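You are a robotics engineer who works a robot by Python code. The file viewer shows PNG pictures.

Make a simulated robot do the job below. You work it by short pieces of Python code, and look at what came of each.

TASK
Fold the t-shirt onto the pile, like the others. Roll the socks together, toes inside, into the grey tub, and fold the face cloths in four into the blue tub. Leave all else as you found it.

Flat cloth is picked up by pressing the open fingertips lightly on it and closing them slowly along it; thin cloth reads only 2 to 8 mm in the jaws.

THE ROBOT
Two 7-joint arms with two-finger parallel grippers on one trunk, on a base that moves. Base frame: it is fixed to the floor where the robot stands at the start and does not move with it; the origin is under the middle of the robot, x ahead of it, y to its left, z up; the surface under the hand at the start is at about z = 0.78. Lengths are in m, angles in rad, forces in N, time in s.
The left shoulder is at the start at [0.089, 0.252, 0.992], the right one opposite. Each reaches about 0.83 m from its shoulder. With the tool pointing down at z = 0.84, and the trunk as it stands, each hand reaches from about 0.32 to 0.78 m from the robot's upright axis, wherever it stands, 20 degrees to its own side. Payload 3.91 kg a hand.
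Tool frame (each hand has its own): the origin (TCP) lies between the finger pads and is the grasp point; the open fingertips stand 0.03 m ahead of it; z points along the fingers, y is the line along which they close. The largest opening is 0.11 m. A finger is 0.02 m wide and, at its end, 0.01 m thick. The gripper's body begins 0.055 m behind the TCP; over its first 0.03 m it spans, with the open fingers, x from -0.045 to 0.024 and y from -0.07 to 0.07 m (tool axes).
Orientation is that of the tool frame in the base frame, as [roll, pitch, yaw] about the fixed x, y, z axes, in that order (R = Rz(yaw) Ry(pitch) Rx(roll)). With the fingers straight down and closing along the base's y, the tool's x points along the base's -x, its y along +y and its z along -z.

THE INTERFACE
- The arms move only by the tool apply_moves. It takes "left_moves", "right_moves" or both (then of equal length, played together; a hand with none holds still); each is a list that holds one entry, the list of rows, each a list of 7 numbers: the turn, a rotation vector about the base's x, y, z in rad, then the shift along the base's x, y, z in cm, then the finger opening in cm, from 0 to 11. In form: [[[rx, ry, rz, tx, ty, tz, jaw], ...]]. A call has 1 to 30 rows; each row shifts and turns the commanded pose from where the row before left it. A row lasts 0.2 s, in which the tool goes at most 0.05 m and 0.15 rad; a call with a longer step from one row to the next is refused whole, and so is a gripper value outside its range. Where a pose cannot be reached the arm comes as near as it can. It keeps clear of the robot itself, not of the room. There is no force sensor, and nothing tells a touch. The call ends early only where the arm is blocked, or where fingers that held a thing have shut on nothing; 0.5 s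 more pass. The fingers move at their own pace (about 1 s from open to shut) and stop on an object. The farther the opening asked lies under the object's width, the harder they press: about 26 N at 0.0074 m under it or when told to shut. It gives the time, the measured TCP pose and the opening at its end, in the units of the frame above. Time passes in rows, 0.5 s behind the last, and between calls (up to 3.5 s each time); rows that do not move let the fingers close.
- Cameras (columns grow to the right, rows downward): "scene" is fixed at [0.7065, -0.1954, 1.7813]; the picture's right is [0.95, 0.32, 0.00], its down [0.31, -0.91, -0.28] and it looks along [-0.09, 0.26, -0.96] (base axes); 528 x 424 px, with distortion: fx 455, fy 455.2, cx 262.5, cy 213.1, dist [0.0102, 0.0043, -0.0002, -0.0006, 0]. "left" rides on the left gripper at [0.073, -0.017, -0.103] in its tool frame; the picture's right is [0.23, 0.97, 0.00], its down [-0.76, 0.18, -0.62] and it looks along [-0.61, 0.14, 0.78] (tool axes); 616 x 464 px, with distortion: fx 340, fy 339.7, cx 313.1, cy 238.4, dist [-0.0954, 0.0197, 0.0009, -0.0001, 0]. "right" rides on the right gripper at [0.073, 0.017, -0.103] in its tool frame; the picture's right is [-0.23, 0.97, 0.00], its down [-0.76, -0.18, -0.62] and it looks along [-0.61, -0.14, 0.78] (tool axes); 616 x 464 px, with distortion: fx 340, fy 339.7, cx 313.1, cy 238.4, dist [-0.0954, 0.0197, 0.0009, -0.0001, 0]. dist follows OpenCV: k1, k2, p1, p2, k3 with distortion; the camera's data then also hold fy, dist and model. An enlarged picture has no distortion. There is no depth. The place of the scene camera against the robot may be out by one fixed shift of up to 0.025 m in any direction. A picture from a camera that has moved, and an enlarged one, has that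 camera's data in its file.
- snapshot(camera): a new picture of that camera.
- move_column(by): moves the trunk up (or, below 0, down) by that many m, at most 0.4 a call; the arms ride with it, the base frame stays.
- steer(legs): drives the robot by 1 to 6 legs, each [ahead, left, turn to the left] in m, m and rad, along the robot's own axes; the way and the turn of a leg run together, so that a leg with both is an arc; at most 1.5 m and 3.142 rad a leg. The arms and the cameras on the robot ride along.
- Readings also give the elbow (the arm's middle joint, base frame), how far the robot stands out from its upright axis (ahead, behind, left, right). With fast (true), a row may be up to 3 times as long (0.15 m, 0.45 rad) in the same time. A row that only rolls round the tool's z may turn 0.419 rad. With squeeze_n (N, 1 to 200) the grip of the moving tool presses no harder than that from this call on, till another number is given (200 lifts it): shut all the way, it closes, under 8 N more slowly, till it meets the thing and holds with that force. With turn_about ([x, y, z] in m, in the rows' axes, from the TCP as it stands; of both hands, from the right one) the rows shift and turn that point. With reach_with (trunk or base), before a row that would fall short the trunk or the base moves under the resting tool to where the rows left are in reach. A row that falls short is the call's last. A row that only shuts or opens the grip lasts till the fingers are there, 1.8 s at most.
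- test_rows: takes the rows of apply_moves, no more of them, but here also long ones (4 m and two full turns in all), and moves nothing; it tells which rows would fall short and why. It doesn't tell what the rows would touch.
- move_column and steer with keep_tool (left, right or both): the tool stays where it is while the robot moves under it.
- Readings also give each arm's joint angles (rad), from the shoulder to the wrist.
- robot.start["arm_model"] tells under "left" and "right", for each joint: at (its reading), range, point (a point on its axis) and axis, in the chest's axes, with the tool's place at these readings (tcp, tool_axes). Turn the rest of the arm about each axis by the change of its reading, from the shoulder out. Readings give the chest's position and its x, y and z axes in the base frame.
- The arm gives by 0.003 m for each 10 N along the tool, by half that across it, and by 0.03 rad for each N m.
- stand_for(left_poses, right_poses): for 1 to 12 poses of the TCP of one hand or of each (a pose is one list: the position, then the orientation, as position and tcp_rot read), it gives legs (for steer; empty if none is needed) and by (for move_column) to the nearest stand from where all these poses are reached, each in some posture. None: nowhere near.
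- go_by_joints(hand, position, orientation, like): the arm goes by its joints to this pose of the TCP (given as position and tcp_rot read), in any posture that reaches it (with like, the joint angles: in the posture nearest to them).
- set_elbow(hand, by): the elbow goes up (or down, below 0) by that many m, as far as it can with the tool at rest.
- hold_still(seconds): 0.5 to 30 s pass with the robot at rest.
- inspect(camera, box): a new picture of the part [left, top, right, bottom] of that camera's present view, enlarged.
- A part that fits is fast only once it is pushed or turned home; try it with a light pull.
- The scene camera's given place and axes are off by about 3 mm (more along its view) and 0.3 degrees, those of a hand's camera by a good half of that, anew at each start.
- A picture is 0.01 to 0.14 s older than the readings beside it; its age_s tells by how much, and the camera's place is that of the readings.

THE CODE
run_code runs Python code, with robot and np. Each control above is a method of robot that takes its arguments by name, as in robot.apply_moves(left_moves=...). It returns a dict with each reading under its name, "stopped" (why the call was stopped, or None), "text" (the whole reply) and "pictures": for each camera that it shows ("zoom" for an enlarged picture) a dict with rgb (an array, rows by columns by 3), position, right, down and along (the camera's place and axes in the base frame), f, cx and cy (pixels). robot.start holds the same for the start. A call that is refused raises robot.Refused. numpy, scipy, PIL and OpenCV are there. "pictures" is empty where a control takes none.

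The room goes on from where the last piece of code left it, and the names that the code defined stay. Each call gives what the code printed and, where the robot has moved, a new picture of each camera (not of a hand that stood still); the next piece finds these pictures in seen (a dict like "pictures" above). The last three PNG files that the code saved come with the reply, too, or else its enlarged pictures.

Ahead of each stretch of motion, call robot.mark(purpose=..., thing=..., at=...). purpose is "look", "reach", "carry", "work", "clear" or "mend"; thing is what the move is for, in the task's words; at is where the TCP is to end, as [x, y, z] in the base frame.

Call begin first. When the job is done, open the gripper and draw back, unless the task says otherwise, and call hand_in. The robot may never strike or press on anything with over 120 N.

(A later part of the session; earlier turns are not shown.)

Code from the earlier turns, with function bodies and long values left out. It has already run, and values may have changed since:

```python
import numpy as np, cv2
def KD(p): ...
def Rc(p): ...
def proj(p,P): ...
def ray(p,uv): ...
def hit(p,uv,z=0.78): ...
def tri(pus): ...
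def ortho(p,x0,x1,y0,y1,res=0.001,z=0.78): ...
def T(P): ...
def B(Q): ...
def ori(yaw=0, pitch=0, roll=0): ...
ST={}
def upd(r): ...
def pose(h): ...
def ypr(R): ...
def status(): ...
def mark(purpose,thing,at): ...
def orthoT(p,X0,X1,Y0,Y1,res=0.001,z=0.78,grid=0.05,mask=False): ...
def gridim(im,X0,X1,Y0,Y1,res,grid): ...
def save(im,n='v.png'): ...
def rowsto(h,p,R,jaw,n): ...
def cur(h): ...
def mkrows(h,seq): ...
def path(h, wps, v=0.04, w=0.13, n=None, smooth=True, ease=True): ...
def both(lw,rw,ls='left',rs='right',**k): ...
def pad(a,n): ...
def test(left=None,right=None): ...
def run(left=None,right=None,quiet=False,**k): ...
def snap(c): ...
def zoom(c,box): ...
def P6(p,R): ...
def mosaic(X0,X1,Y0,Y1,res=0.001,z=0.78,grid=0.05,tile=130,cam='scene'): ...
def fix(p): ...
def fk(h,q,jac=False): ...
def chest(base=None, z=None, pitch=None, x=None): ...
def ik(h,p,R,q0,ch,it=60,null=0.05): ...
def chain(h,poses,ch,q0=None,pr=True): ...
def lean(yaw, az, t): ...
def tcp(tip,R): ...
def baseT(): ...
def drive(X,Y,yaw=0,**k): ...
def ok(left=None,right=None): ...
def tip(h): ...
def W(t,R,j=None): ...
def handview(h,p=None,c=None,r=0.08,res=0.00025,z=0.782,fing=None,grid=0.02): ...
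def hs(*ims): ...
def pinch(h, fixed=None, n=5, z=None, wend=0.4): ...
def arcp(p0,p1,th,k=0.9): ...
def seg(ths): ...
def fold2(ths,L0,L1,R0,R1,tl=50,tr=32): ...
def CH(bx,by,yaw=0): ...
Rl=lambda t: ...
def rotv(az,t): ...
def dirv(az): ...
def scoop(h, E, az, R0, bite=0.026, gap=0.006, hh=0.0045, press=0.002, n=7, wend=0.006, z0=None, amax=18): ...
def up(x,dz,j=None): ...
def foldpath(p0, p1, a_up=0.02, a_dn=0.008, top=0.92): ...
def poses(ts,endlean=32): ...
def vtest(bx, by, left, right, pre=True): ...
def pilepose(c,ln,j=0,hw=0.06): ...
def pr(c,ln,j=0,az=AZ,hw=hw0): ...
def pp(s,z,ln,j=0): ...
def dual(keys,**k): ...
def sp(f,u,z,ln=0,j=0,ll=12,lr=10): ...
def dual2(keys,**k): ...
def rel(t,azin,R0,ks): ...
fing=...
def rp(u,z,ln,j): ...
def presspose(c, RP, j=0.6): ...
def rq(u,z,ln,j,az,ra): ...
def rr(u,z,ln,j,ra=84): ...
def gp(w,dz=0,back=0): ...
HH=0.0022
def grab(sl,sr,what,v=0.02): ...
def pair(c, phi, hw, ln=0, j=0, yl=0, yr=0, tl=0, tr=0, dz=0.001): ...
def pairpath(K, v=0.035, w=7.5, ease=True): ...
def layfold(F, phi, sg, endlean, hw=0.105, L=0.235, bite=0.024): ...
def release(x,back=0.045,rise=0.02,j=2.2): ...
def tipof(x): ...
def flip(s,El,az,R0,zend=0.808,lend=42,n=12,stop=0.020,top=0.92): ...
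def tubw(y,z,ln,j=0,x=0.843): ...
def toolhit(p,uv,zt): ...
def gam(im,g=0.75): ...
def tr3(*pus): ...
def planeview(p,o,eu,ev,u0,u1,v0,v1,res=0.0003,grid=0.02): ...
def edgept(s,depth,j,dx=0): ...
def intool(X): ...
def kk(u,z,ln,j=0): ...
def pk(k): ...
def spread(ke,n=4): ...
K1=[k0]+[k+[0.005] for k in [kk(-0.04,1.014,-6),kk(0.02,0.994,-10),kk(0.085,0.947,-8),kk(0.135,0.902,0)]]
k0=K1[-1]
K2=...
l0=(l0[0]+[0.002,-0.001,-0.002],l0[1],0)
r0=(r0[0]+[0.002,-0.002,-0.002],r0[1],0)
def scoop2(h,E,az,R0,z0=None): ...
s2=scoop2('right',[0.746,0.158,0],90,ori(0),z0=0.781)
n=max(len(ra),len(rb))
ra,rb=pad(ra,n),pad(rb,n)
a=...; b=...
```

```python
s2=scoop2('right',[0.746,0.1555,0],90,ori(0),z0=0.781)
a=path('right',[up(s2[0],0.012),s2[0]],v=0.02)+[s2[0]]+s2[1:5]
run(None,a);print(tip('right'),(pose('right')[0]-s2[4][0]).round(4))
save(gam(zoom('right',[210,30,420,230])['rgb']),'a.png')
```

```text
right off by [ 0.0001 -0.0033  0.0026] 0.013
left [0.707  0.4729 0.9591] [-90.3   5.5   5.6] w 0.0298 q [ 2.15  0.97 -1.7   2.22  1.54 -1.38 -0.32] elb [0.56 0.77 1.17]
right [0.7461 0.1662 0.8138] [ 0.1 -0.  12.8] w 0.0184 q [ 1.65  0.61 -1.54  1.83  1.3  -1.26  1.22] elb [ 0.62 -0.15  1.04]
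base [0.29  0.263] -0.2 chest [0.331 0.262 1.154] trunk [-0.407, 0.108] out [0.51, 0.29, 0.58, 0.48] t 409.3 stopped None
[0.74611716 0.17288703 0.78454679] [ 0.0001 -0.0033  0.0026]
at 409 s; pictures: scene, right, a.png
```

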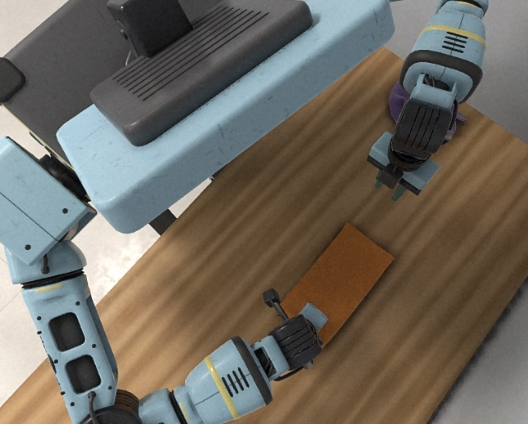

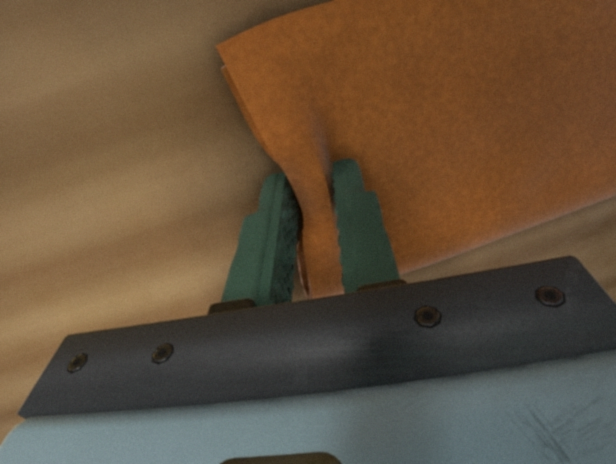

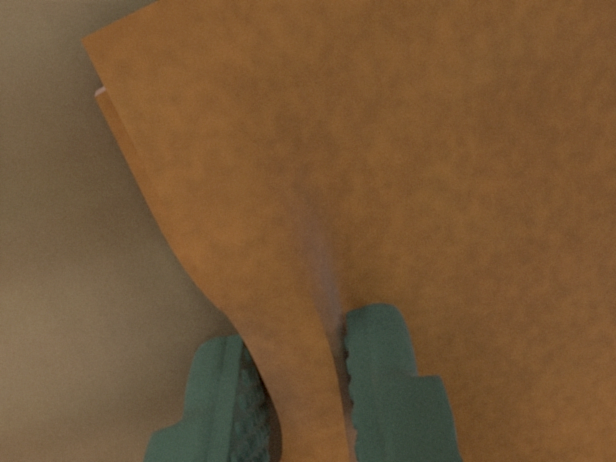

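```python
a=s2[5:]+[s2[-1],s2[-1]]
run(None,a,quiet=True);print('w',ST['right_width'],tip('right'))
save(gam(zoom('right',[210,30,420,230])['rgb']),'a.png')
a=path('right',[W([0.746,0.187,0.815],rotv(90,16)*ori(0),0)],v=0.012)
mark('carry','face cloth (orange)',[0.843,-0.40,0.85]);run(None,a)
save(gam(hs(zoom('right',[170,10,440,230])['rgb'],zoom('left',[200,130,440,320])['rgb'])),'b.png')
```

```text
w 0.009 [0.74638754 0.18122867 0.78452845]
left [0.7075 0.4737 0.9591] [-90.3   5.5   5.6] w 0.0298 q [ 2.15  0.97 -1.7   2.22  1.55 -1.38 -0.32] elb [0.56 0.77 1.17]
right [0.7461 0.1788 0.8436] [ 0.  -0.3 16. ] w 0.0088 q [ 1.7   0.61 -1.52  1.87  1.37 -1.26  1.24] elb [ 0.62 -0.16  1.05]
base [0.29  0.263] -0.2 chest [0.332 0.262 1.152] trunk [-0.407, 0.108] out [0.51, 0.29, 0.58, 0.48] t 411.7 stopped None
at 412 s; pictures: scene, right, a.png, b.png
```

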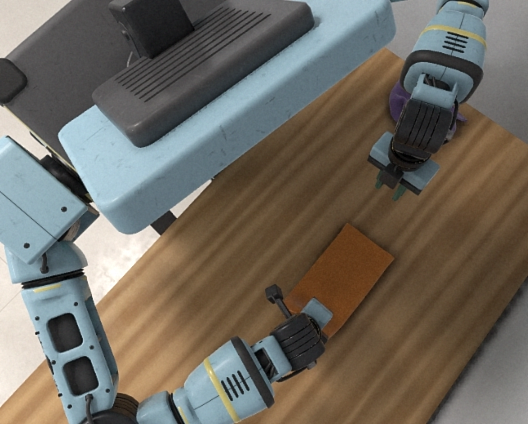

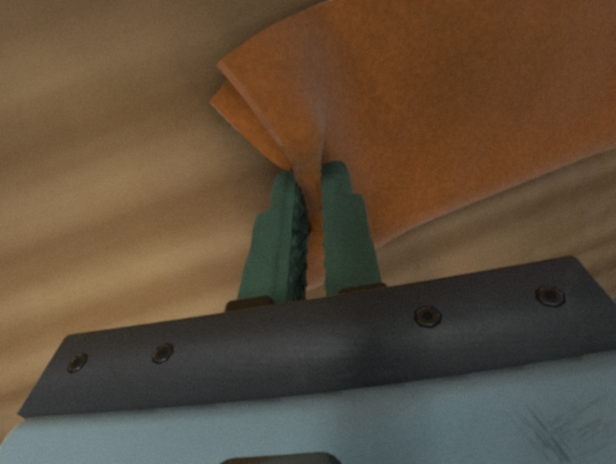

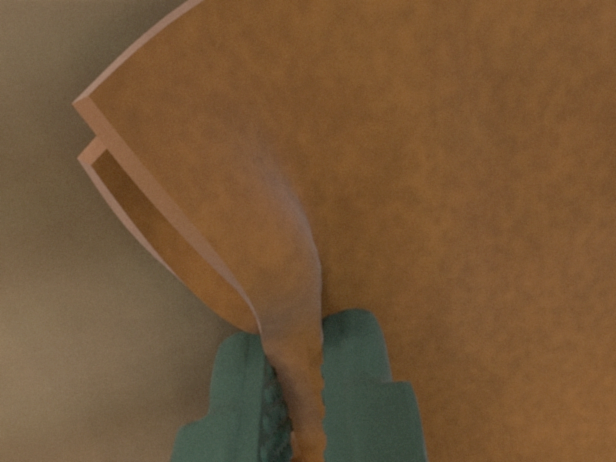

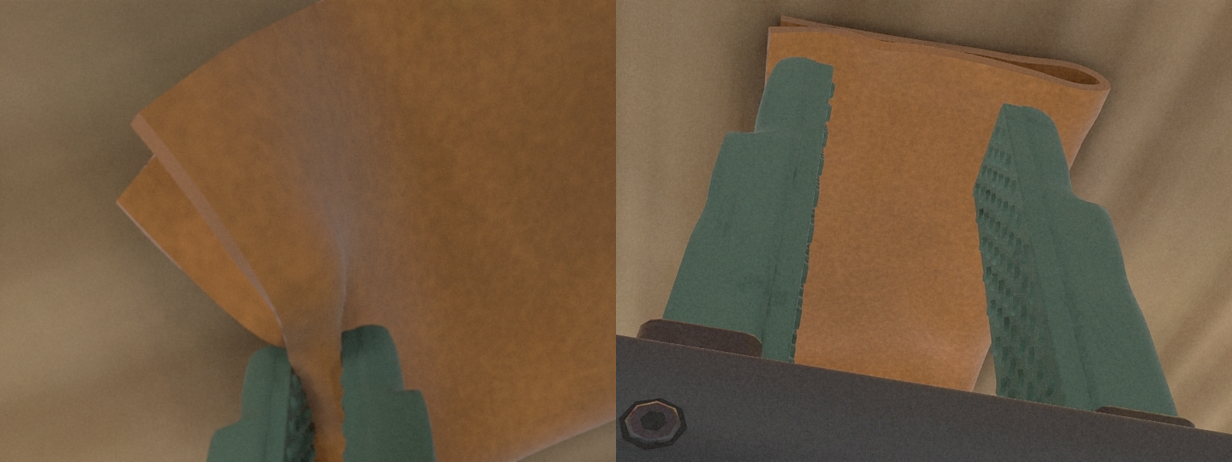

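```python
ch=CH(0.289,0.05,0)
chain('right',[W([0.81,-0.20,1.12],rotv(90,8)*ori(0)),tubw(-0.345,1.125,8),tubw(-0.35,1.04,8),tubw(-0.44,0.98,12),tubw(-0.49,0.92,0),tubw(-0.43,0.87,-22),tubw(-0.38,0.83,-18)],ch)
a=path('right',[W([0.748,0.20,0.87],rotv(90,14)*ori(0),0),W([0.765,0.17,0.99],rotv(90,10)*ori(0),0),W([0.82,-0.02,1.125],rotv(90,8)*ori(0),0)],v=0.028)
if ok(None,a):
    run(None,a)
    save(gam(zoom('right',[170,0,440,220])['rgb']),'a.png')
```

```text
r [ 0.81 -0.2   1.15] [ 0. -0.  8.] q [ 2.46  0.79 -1.62  1.54  1.97 -1.73  0.8 ] err 0.000 margin 0.27 j6 elb [ 0.58 -0.42  1.25]
r [ 0.84 -0.35  1.15] [ 0. -0.  8.] q [ 2.5   0.89 -1.73  1.21  1.91 -1.82  0.37] err 0.000 margin 0.18 j6 elb [ 0.56 -0.44  1.25]
r [ 0.84 -0.35  1.07] [ 0. -0.  8.] q [ 2.32  0.98 -1.67  1.35  1.83 -1.69  0.39] err 0.000 margin 0.31 j6 elb [ 0.55 -0.46  1.2 ]
r [ 0.84 -0.45  1.01] [ 0. -0. 12.] q [ 2.16  1.06 -1.62  1.14  1.81 -1.64  0.09] err 0.000 margin 0.36 j6 elb [ 0.54 -0.48  1.17]
r [ 0.84 -0.49  0.95] [ 0. -0.  0.] q [ 2.04  1.07 -1.6   1.14  1.58 -1.55  0.07] err 0.000 margin 0.45 j6 elb [ 0.53 -0.48  1.14]
r [ 0.84 -0.42  0.9 ] [  0.  -0. -22.] q [ 1.99  0.97 -1.72  1.45  1.23 -1.57  0.51] err 0.000 margin 0.44 j6 elb [ 0.56 -0.46  1.13]
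r [ 0.84 -0.37  0.86] [  0.  -0. -18.] q [ 1.9   0.91 -1.69  1.46  1.25 -1.52  0.6 ] err 0.000 margin 0.49 j6 elb [ 0.57 -0.45  1.11]
every row is in reach
left [0.7075 0.4737 0.9589] [-90.3   5.5   5.6] w 0.0298 q [ 2.15  0.97 -1.7   2.22  1.55 -1.38 -0.32] elb [0.56 0.77 1.17]
right [ 0.8198 -0.025   1.1548] [ 0.2 -0.   8.1] w 0.0088 q [ 2.32  0.82 -1.4   1.48  1.86 -1.87  0.74] elb [ 0.59 -0.21  1.22]
base [0.29  0.263] -0.2 chest [0.332 0.263 1.152] trunk [-0.407, 0.108] out [0.59, 0.29, 0.58, 0.55] t 415.9 stopped None
at 416 s; pictures: scene, right, a.png
```

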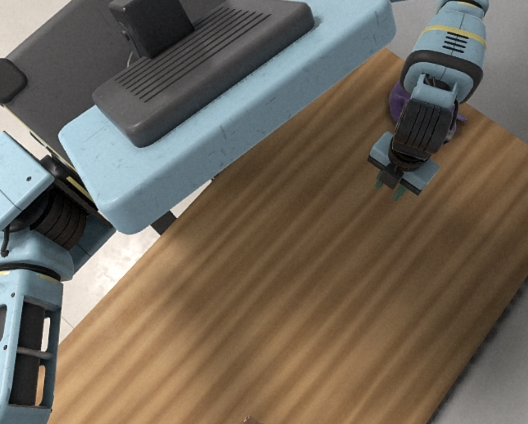

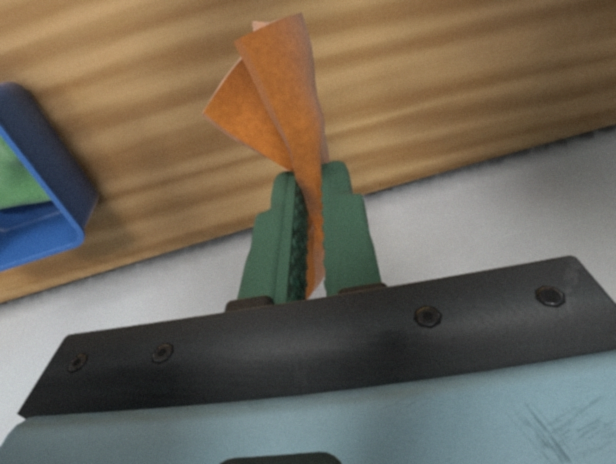

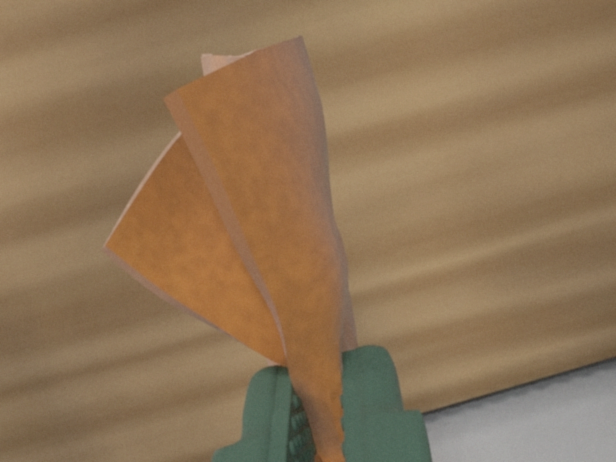

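```python
mark('carry','face cloth (orange)',[0.842,-0.40,0.86])
drive(0.289,0.05)
a=path('right',[tubw(-0.335,1.125,6,x=0.842),tubw(-0.342,1.075,6,x=0.842)],v=0.022)
if ok(None,a):
    run(None,a)
    save(gam(zoom('right',[150,0,450,230])['rgb']),'a.png')
```

```text
base [0.285 0.047 0.363]
every row is in reach
left [0.7067 0.2598 0.9589] [-90.1   5.5   5.6] w 0.0298 q [ 2.15  0.97 -1.7   2.22  1.55 -1.39 -0.32] elb [0.56 0.56 1.16]
right [ 0.8417 -0.3453  1.1051] [-0.1 -0.   6.1] w 0.0088 q [ 2.28  0.95 -1.5   1.34  1.76 -1.83  0.44] elb [ 0.56 -0.46  1.2 ]
base [0.285 0.046] 0.4 chest [0.332 0.048 1.151] trunk [-0.406, 0.108] out [0.6, 0.29, 0.58, 0.57] t 421.4 stopped None
at 421 s; pictures: scene, right, left, a.png
```

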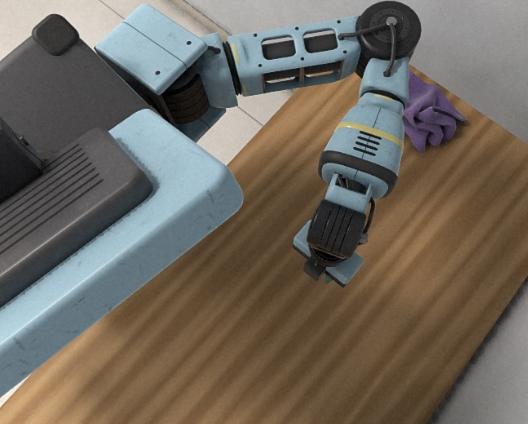

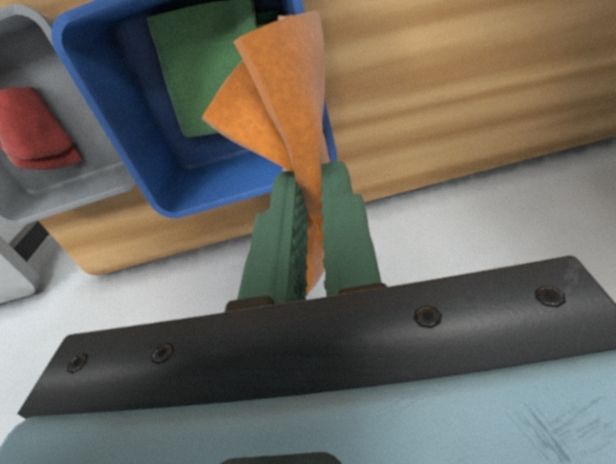

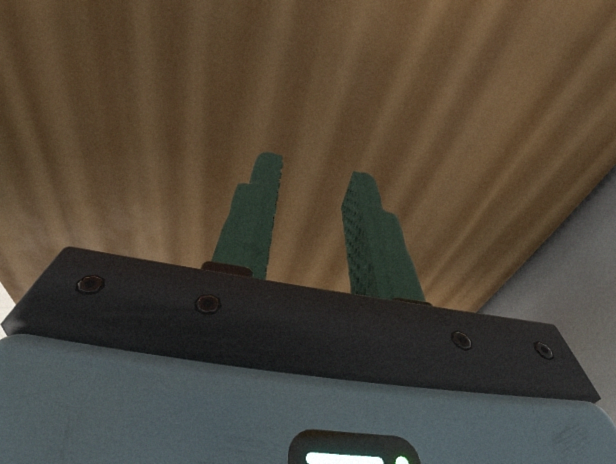

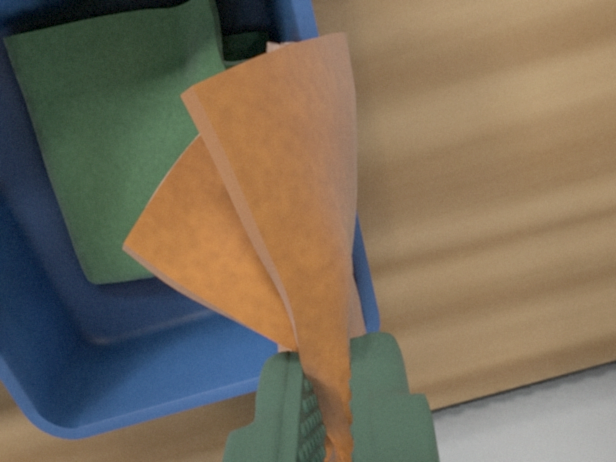

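```python
q=zoom('right',[150,0,450,230]);print(T(hit(q,[[268,43]],0.845)))
X0=0.842
a=path('right',[tubw(-0.356,1.032,7,x=X0),tubw(-0.402,1.010,10,x=X0),tubw(-0.465,0.963,9,x=X0),tubw(-0.495,0.922,0,x=X0)],v=0.02)
if ok(None,a):
    mark('work','face cloth (orange)',[X0,-0.37,0.855]);run(None,a)
    p=snap('right');save(gam(orthoT(p,0.72,0.96,-0.54,-0.30,0.0004,0.807,0.02)),'a.png')
```

```text
[[ 0.78764153 -0.3373699   0.845     ]]
every row is in reach
left [0.7067 0.2598 0.959 ] [-90.3   5.5   5.6] w 0.0298 q [ 2.15  0.97 -1.7   2.22  1.55 -1.39 -0.32] elb [0.56 0.56 1.16]
right [ 0.8417 -0.4951  0.9516] [-0.  -0.1  0. ] w 0.0087 q [ 2.06  1.08 -1.62  1.14  1.6  -1.55  0.06] elb [ 0.53 -0.48  1.15]
base [0.285 0.046] 0.4 chest [0.332 0.048 1.151] trunk [-0.406, 0.108] out [0.6, 0.29, 0.58, 0.61] t 425.6 stopped None
at 426 s; pictures: scene, right, a.png
```

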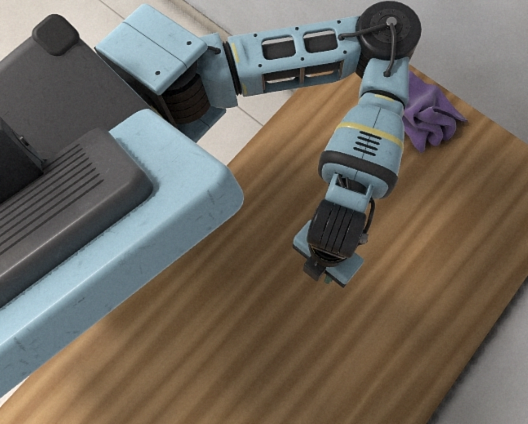

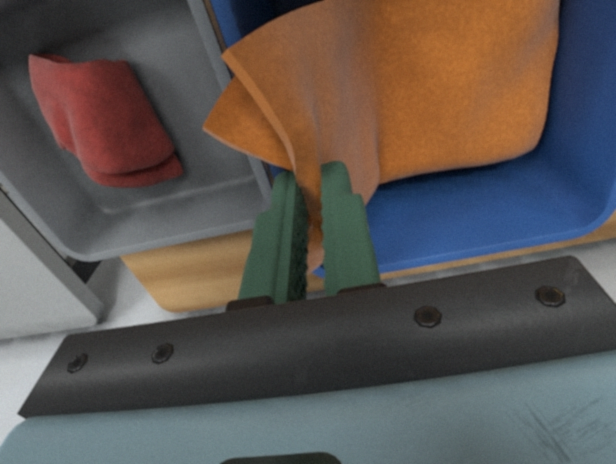

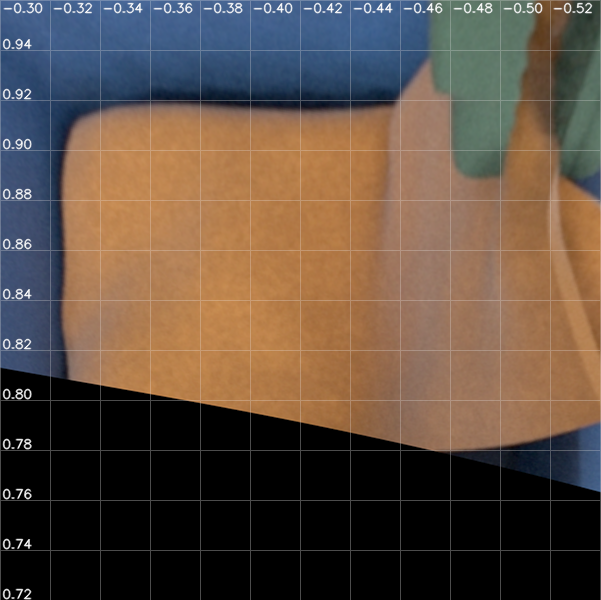

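```python
q=zoom('right',[380,0,616,200]);save(gam(q['rgb']),'a.png');print(T(q['position']))
```

```text
[ 0.76957297 -0.47820786  1.0557    ]
at 426 s; pictures: a.png
```

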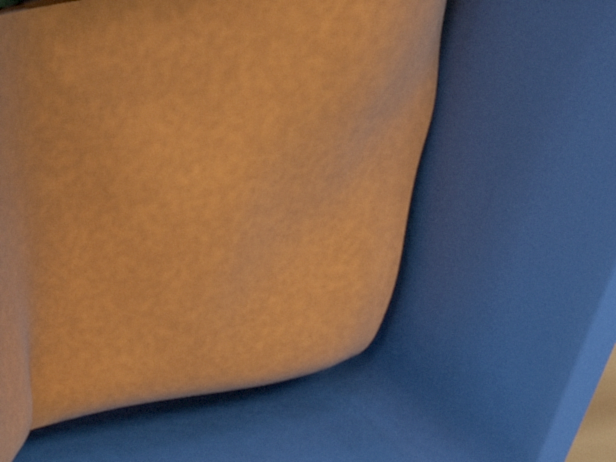

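```python
a=path('right',[tubw(-0.505,0.945,6,x=X0-0.006)],v=0.01)
if ok(None,a):
    run(None,a)
    p=snap('right');save(gam(orthoT(p,0.72,0.96,-0.54,-0.30,0.0004,0.812,0.02)),'a.png')
    q=zoom('right',[340,0,580,200]);save(gam(q['rgb']),'b.png')
```

```text
every row is in reach
left [0.7068 0.2599 0.9588] [-90.1   5.5   5.6] w 0.0298 q [ 2.15  0.97 -1.7   2.22  1.55 -1.39 -0.32] elb [0.56 0.56 1.16]
right [ 0.8363 -0.5082  0.975 ] [ 0.1 -0.1  5.8] w 0.0085 q [ 2.08  1.09 -1.58  1.05  1.67 -1.62 -0.04] elb [ 0.53 -0.48  1.15]
base [0.285 0.047] 0.4 chest [0.332 0.048 1.151] trunk [-0.406, 0.108] out [0.59, 0.29, 0.58, 0.64] t 427.0 stopped None
at 427 s; pictures: scene, right, a.png, b.png
```

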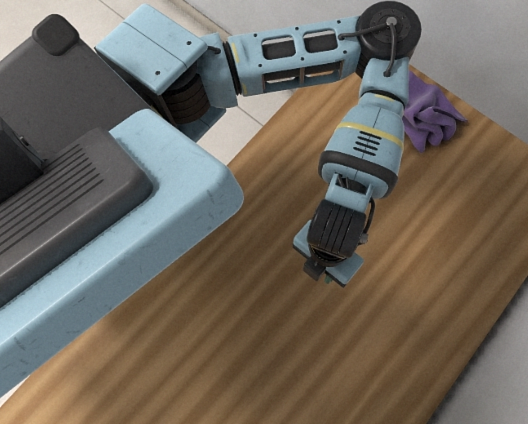

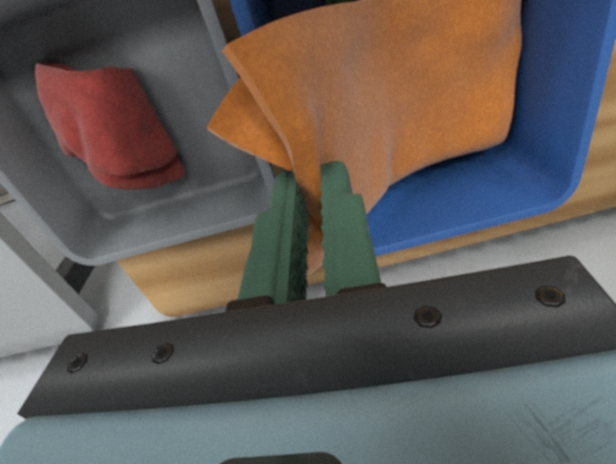

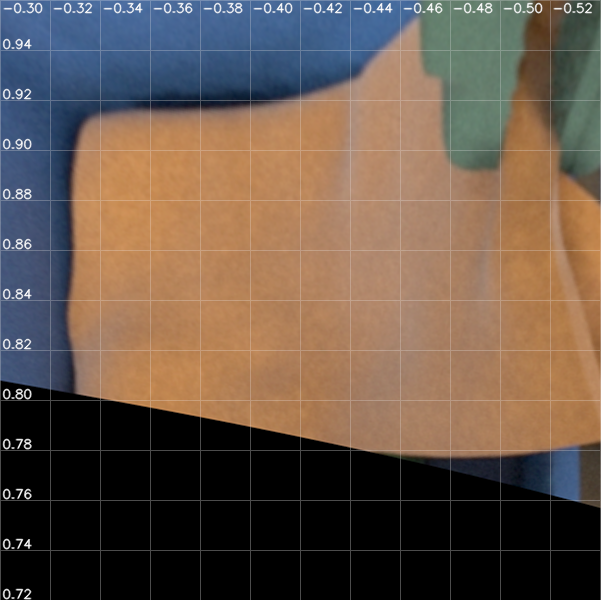

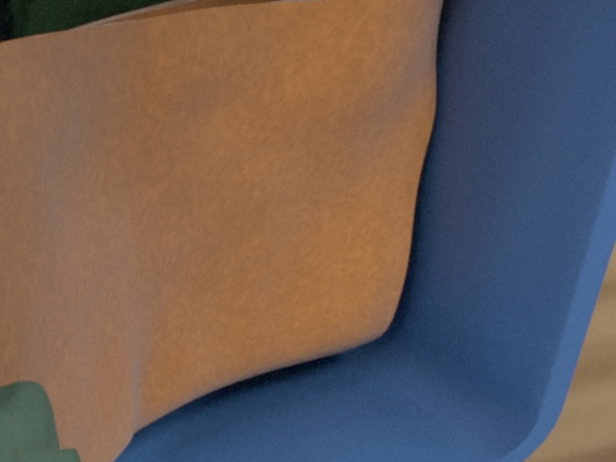

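```python
a=path('right',[tubw(-0.513,0.966,10,x=X0-0.008)],v=0.01)
if ok(None,a):
    run(None,a)
    p=snap('right');save(gam(orthoT(p,0.72,0.96,-0.54,-0.30,0.0004,0.812,0.02)),'a.png')
    q=zoom('right',[310,0,550,200]);save(gam(q['rgb']),'b.png')
```

```text
every row is in reach
left [0.7067 0.2598 0.9589] [-90.3   5.5   5.6] w 0.0298 q [ 2.15  0.97 -1.7   2.22  1.55 -1.39 -0.32] elb [0.56 0.56 1.16]
right [ 0.834  -0.519   0.9959] [ 0.2 -0.  10.2] w 0.0085 q [ 2.1   1.08 -1.54  0.94  1.72 -1.68 -0.12] elb [ 0.53 -0.48  1.16]
base [0.285 0.047] 0.4 chest [0.332 0.048 1.151] trunk [-0.406, 0.108] out [0.59, 0.29, 0.58, 0.66] t 428.3 stopped None
at 428 s; pictures: scene, right, a.png, b.png
```

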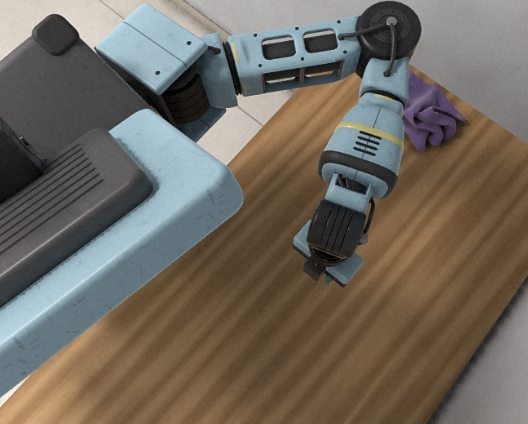

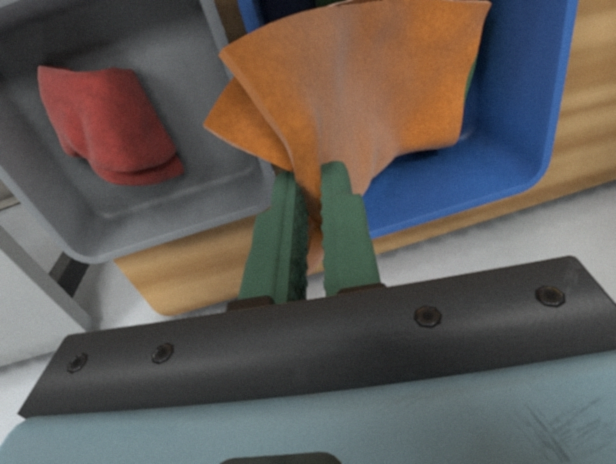

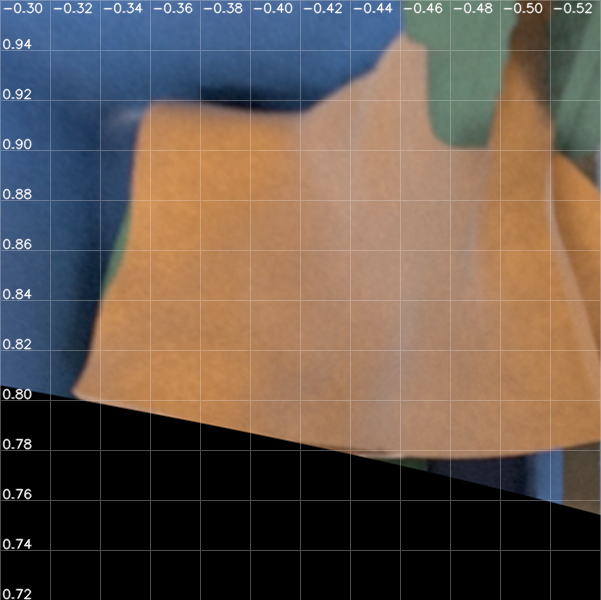

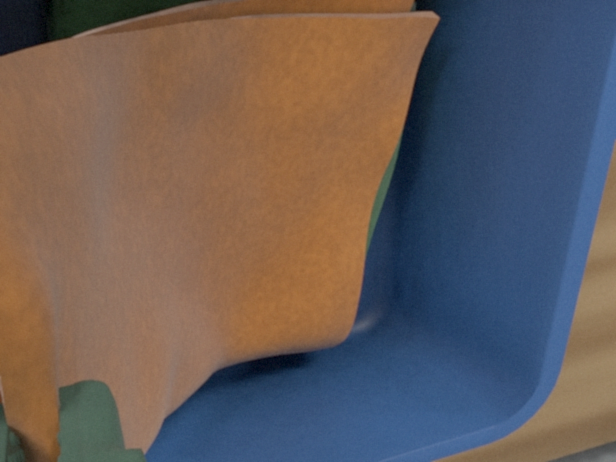

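```python
def tubw2(x,y,z,ln,yaw=0,j=0): return W([x,y,z],rotv(90+yaw,ln)*ori(yaw),j)
a=path('right',[tubw2(0.834,-0.498,0.924,1,-4),tubw2(0.840,-0.46,0.907,-13,-7),tubw2(0.849,-0.407,0.873,-27,-9),tubw2(0.854,-0.379,0.846,-24,-9),tubw2(0.855,-0.372,0.835,-21,-9)],v=0.018)
if ok(None,a):
    run(None,a)
    p=snap('right');save(gam(orthoT(p,0.72,0.96,-0.54,-0.30,0.0004,0.818,0.02)),'a.png')
```

```text
every row is in reach
left [0.7066 0.2597 0.959 ] [-90.3   5.5   5.6] w 0.0298 q [ 2.15  0.97 -1.7   2.22  1.55 -1.39 -0.32] elb [0.56 0.56 1.16]
right [ 0.8565 -0.3614  0.8631] [ -9.   -0.  -20.9] w 0.008 q [ 1.95  0.82 -1.76  1.37  1.3  -1.56  0.75] elb [ 0.6  -0.43  1.12]
base [0.285 0.046] 0.4 chest [0.332 0.048 1.151] trunk [-0.406, 0.108] out [0.63, 0.29, 0.58, 0.54] t 431.5 stopped None
at 431 s; pictures: scene, right, a.png
```

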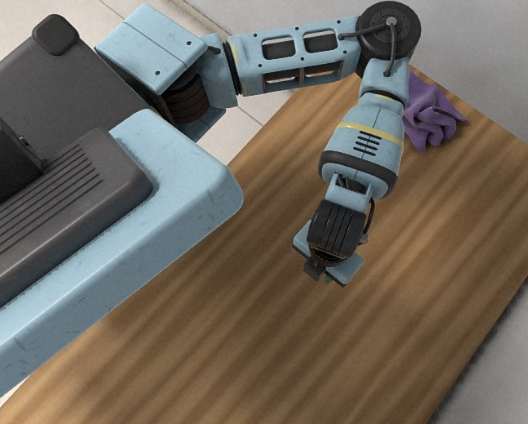

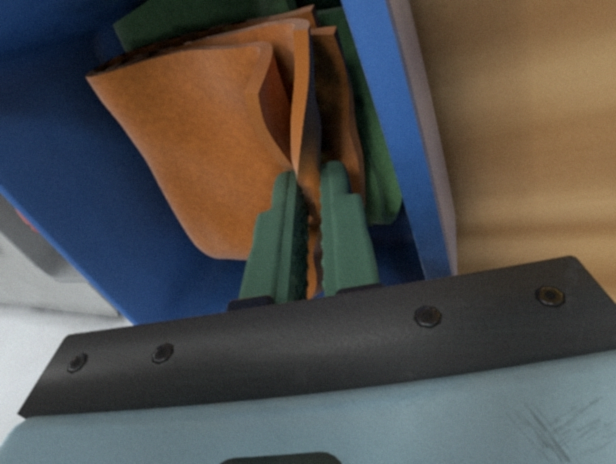

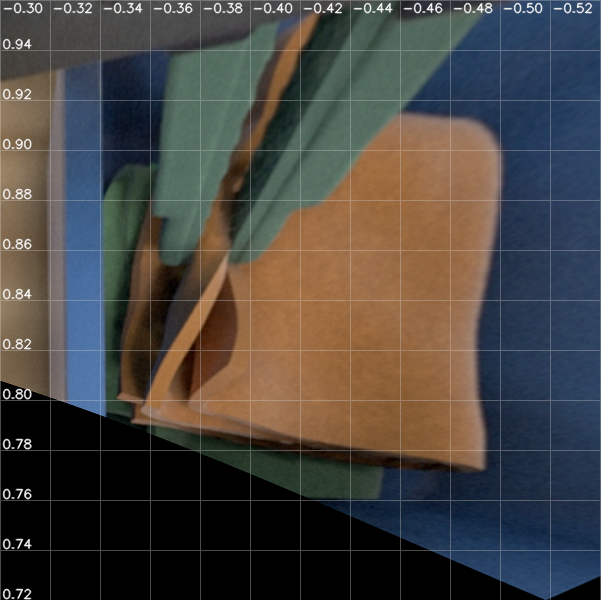

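```python
x=cur('right');z=x[1].apply([0,0,1])
a=[up(x,0.002,1.6),up(x,0.004,2.4),up(x,0.004,2.4)]
a+=path(a[-1],[(x[0]-z*0.045+[0,0,0.004],x[1],2.4),W([0.80,-0.375,0.965],ori(0),3.0)],v=0.025)
if ok(None,a):
    mark('clear','face cloth (orange)',a[-1][0]);run(None,a)
    q=zoom('right',[110,0,450,260]);save(hs(orthoT(q,0.72,0.96,-0.54,-0.30,0.0004,0.82,0.02)),'a.png');save(q['rgb'],'b.png')
```

```text
every row is in reach
left [0.7067 0.26   0.9588] [-90.1   5.5   5.6] w 0.0298 q [ 2.15  0.97 -1.7   2.22  1.55 -1.39 -0.32] elb [0.56 0.56 1.16]
right [ 0.7999 -0.3754  0.995 ] [ 0.  -0.1 -0.1] w 0.0299 q [ 2.11  1.14 -1.55  1.63  1.61 -1.66  0.49] elb [ 0.52 -0.49  1.16]
base [0.285 0.047] 0.4 chest [0.332 0.048 1.152] trunk [-0.406, 0.108] out [0.56, 0.29, 0.58, 0.61] t 434.1 stopped None
at 434 s; pictures: scene, right, a.png, b.png
```

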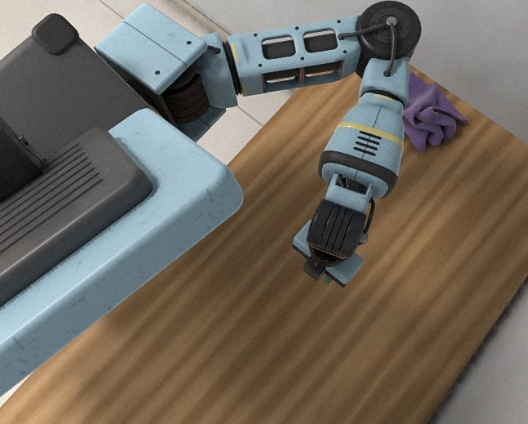

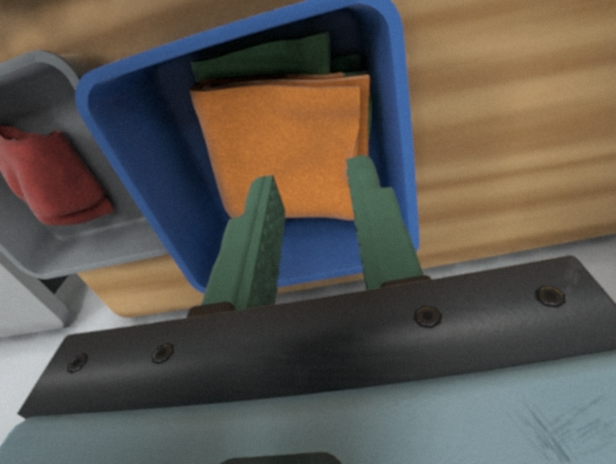

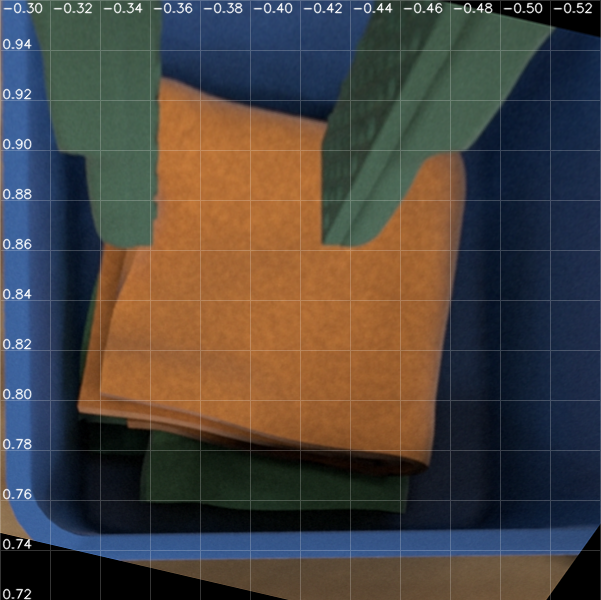

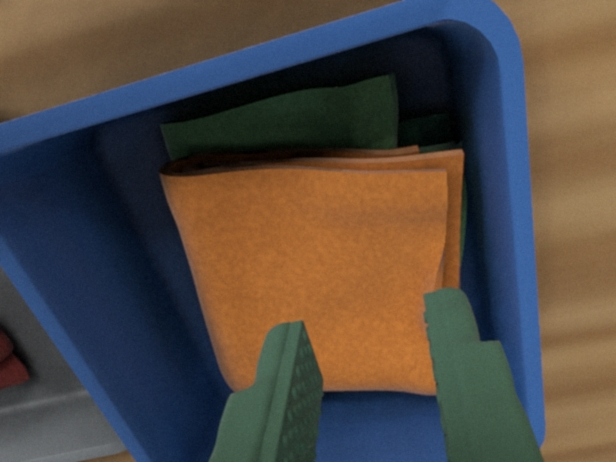

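```python
save(gam(mosaic(0.52,0.79,0.62,0.88,0.00028,z=0.79,grid=0.02,tile=80),0.6),'a.png')
save(gam(zoom('scene',[375,62,485,160])['rgb'],0.6),'b.png')
```

```text
at 434 s; pictures: a.png, b.png
```

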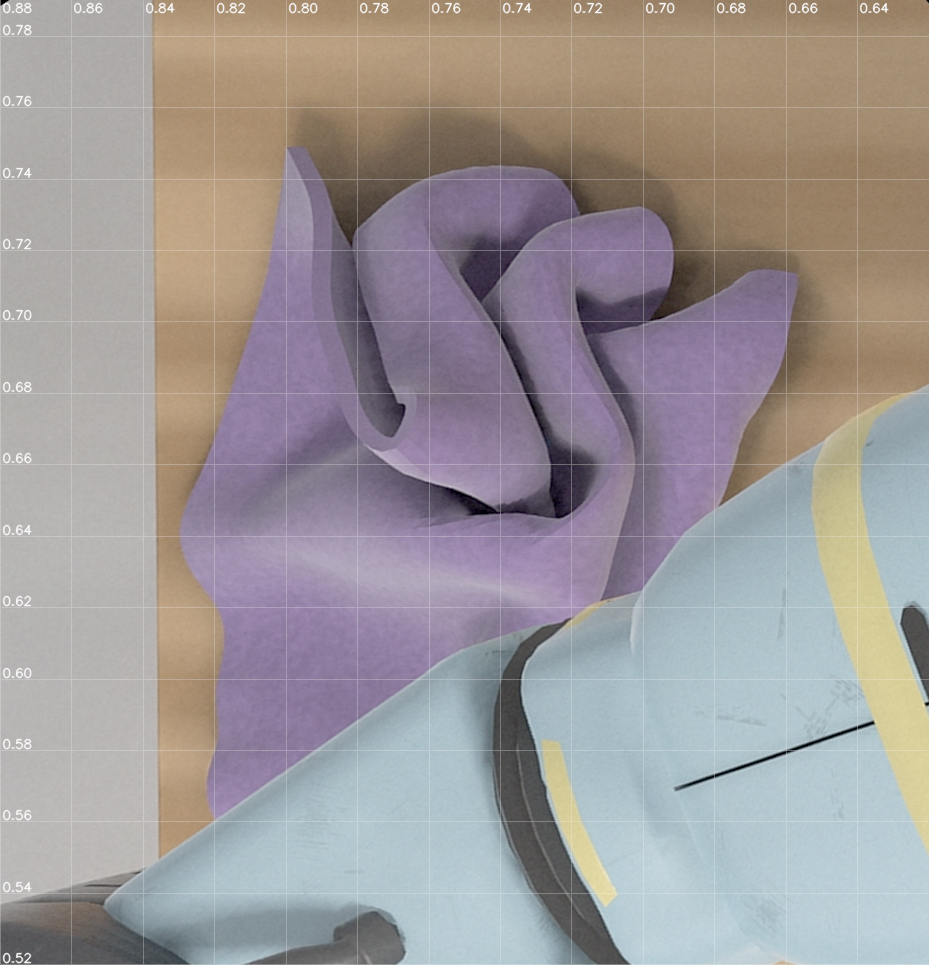

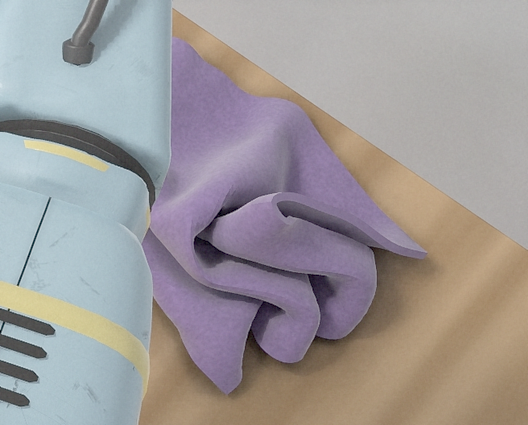

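```python
for by in (0.26,0.22):
    chain('left',[W([0.72,0.72,0.92],ori(0)),W([0.735,0.79,0.85],rotv(90,20)*ori(0)),W([0.735,0.80,0.79],rotv(90,20)*ori(0)),W([0.735,0.80,0.79],rotv(135,20)*ori(45)),W([0.735,0.80,0.79],ori(-45)),W([0.72,0.72,1.0],ori(0))],CH(0.289,by,0))
```

```text
l [0.72 0.72 0.95] [ 0. -0.  0.] q [ 1.97  1.42 -1.52  1.9   1.56 -1.57  0.48] err 0.000 margin 0.44 j6 elb [0.43 0.84 1.14]
l [0.74 0.78 0.88] [ 0. -0. 20.] q [ 1.8   1.34 -1.56  1.82  1.16 -1.55  0.52] err 0.000 margin 0.46 j6 elb [0.46 0.83 1.12]
l [0.74 0.79 0.82] [ 0. -0. 20.] q [ 1.61  1.3  -1.51  1.73  1.09 -1.42  0.53] err 0.000 margin 0.59 j6 elb [0.46 0.83 1.1 ]
l [0.74 0.79 0.82] [45. -0. 20.] q [ 1.74  1.18 -1.62  1.47  1.33 -1.56  1.12] err 0.000 margin 0.45 j6 elb [0.5  0.81 1.1 ]
l [0.74 0.8  0.82] [-45.  -0.   0.] q [ 1.59  1.37 -1.44  1.57  1.48 -1.27 -0.57] err 0.000 margin 0.74 j6 elb [0.44 0.83 1.1 ]
l [0.72 0.72 1.03] [ 0. -0.  0.] q [ 2.18  1.4  -1.51  1.87  1.66 -1.76  0.49] err 0.000 margin 0.24 j6 elb [0.44 0.83 1.16]
l [0.72 0.72 0.95] [ 0. -0.  0.] q [ 1.95  1.46 -1.49  1.81  1.56 -1.57  0.36] err 0.000 margin 0.44 j6 elb [0.42 0.8  1.14]
l [0.74 0.78 0.88] [ 0. -0. 20.] q [ 1.76  1.38 -1.51  1.74  1.16 -1.5   0.41] err 0.000 margin 0.50 j6 elb [0.44 0.79 1.12]
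l [0.74 0.79 0.82] [ 0. -0. 20.] q [ 1.57  1.34 -1.46  1.64  1.1  -1.37  0.41] err 0.000 margin 0.64 j6 elb [0.45 0.79 1.1 ]
l [0.74 0.79 0.82] [45. -0. 20.] q [ 1.71  1.19 -1.58  1.37  1.32 -1.54  1.  ] err 0.000 margin 0.47 j6 elb [0.5  0.77 1.1 ]
l [0.74 0.8  0.82] [-45.  -0.   0.] q [ 1.57  1.37 -1.42  1.44  1.52 -1.26 -0.71] err 0.000 margin 0.74 j6 elb [0.44 0.79 1.1 ]
l [0.72 0.72 1.03] [ 0. -0.  0.] q [ 2.14  1.43 -1.46  1.78  1.63 -1.78  0.36] err 0.000 margin 0.23 j6 elb [0.43 0.8  1.15]
at 434 s; pictures: none, as the robot has not moved
```

```python
mark('reach','face cloth (purple)',[0.735,0.79,0.83])
drive(0.289,0.26)
a=path('left',[W([0.705,0.765,0.895],rotv(90,8)*ori(0),3.0)],v=0.04,w=0.14)
if ok(a):
    run(a)
    zl=zoom('left',[130,0,490,270]);save(gam(zl['rgb'],0.55),'a.png')
    zs=zoom('scene',[375,62,485,160]);save(gam(zs['rgb'],0.6),'b.png')
```

```text
base [ 0.289  0.259 -0.668]
every row is in reach
left [0.704  0.7607 0.9249] [ 0.2 -0.   8. ] w 0.0298 q [ 2.11  1.48 -1.74  1.93  1.42 -1.54  0.47] elb [0.42 0.84 1.14]
right [ 0.801  -0.1659  0.9949] [-0.4 -0.  -0.1] w 0.0299 q [ 2.11  1.14 -1.55  1.63  1.61 -1.66  0.49] elb [ 0.52 -0.28  1.16]
base [0.289 0.259] -0.7 chest [0.337 0.261 1.15 ] trunk [-0.406, 0.108] out [0.56, 0.29, 0.65, 0.61] t 440.0 stopped None
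at 440 s; pictures: scene, right, left, a.png, b.png
```

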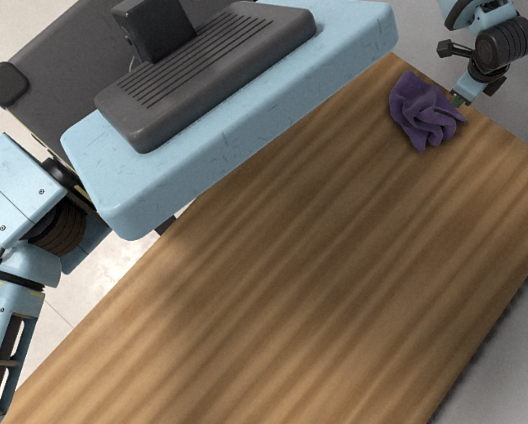

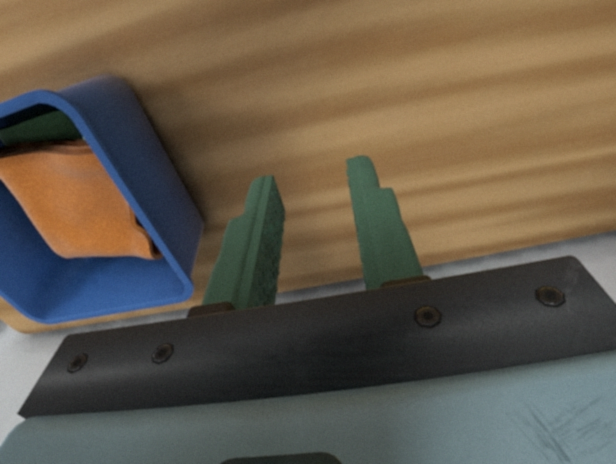

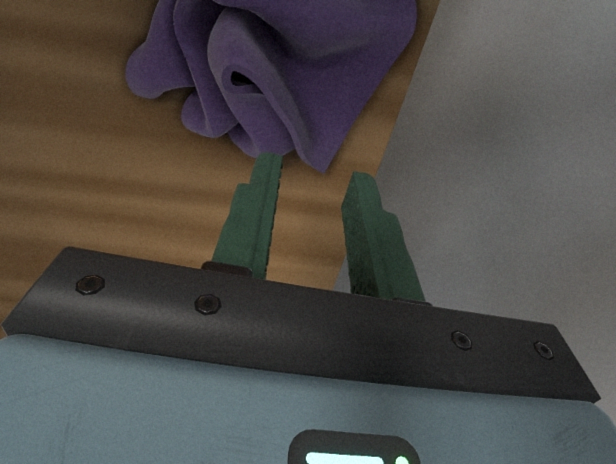

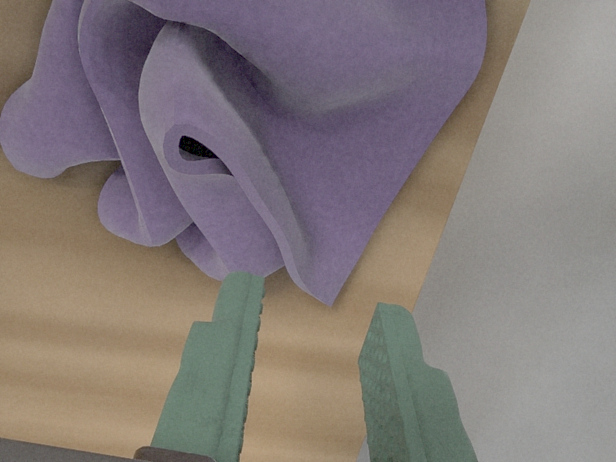

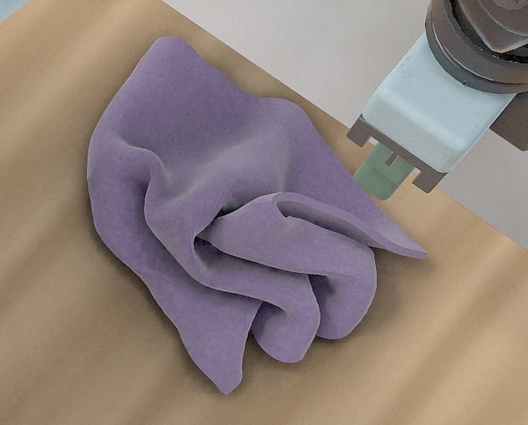

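```python
Cp=tr3((zl,[331,305]),(zs,[427,252]))
def curve3(p1,c1,p2,c2):
    # 3D points of a curve seen as polylines in two pictures
    if abs(p2['position'][2]-1.78)<0.05: p2=fix(p2)
    c2=np.array(c2,float);s=np.r_[0,np.cumsum(np.linalg.norm(np.diff(c2,axis=0),axis=1))];t=np.linspace(0,s[-1],300);D=np.c_[np.interp(t,s,c2[:,0]),np.interp(t,s,c2[:,1])]
    for u in c1:
        zs_=np.linspace(0.775,0.86,171);X=np.array([hit(p1,[u],z)[0] for z in zs_]);pr=proj(p2,X)
        d=np.linalg.norm(pr[:,None]-D[None],axis=2).min(1);k=d.argmin();print(u,T(X[k]).round(4),round(d[k],1))
print('E1');curve3(zl,[[312,292],[290,268],[275,235],[245,185],[210,140]],zs,[[427,254],[410,254],[385,238],[355,223],[320,208],[290,197]])
print('E2');curve3(zl,[[345,280],[370,240],[400,195],[440,135],[480,70]],zs,[[427,250],[400,225],[370,195],[340,160],[310,120],[295,102]])
save(gam(orthoT(zl,0.66,0.78,0.73,0.85,0.0002,0.79,0.01),0.55),'a.png')
```

```text
[0.7489 0.7972 0.7953] [[-1.4, -2.1], [2.1, -0.6]]
E1
[312, 292] [0.7423 0.7861 0.8   ] 0.2
[290, 268] [0.723  0.7694 0.821 ] 0.2
[275, 235] [0.7066 0.7593 0.831 ] 0.1
[245, 185] [0.6869 0.7446 0.8445] 0.1
[210, 140] [0.673 0.732 0.856] 2.0
E2
[345, 280] [0.7391 0.8036 0.7885] 0.2
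[370, 240] [0.7203 0.8123 0.781 ] 0.1
[400, 195] [0.699 0.822 0.775] 0.8
[440, 135] [0.6709 0.8311 0.775 ] 1.2
[480, 70] [0.644  0.8365 0.7795] 0.2
at 440 s; pictures: a.png
```

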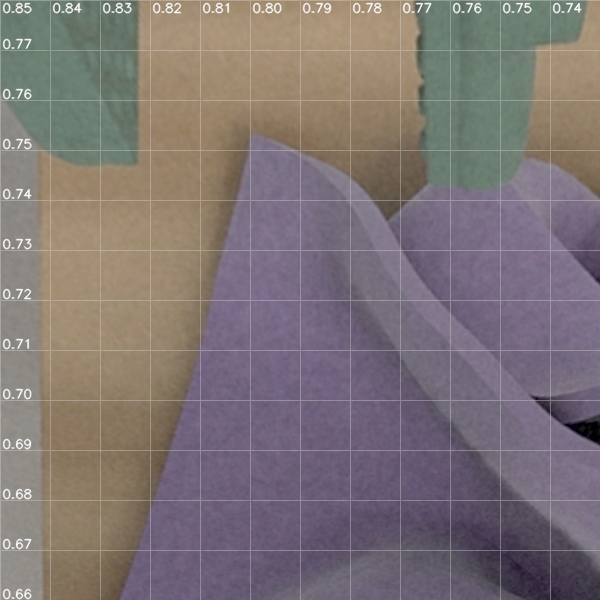

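```python
sP=scoop('left',[0.746,0.785,0],163,ori(-107),bite=0.023,gap=0.011,hh=HH,press=0.0025)
a=path('left',[up(sP[0],0.06),up(sP[0],0.012),up(sP[0],0.003)],v=0.02,w=0.14)
if ok(a):
    run(a)
    save(gam(zoom('left',[190,40,450,260])['rgb'],0.55),'a.png')
    save(gam(zoom('scene',[420,85,500,160])['rgb'],0.6),'b.png')
```

```text
every row is in reach
left [0.7419 0.7859 0.8154] [-107.2    0.3   -3.1] w 0.0328 q [ 1.94  1.31 -1.88  1.55  1.56 -1.23 -1.62] elb [0.47 0.83 1.12]
right [ 0.8008 -0.1661  0.9951] [-0.4 -0.  -0.1] w 0.0299 q [ 2.11  1.14 -1.55  1.63  1.61 -1.66  0.49] elb [ 0.52 -0.28  1.16]
base [0.289 0.259] -0.7 chest [0.337 0.261 1.151] trunk [-0.406, 0.108] out [0.56, 0.29, 0.63, 0.61] t 444.0 stopped None
at 444 s; pictures: scene, left, a.png, b.png
```

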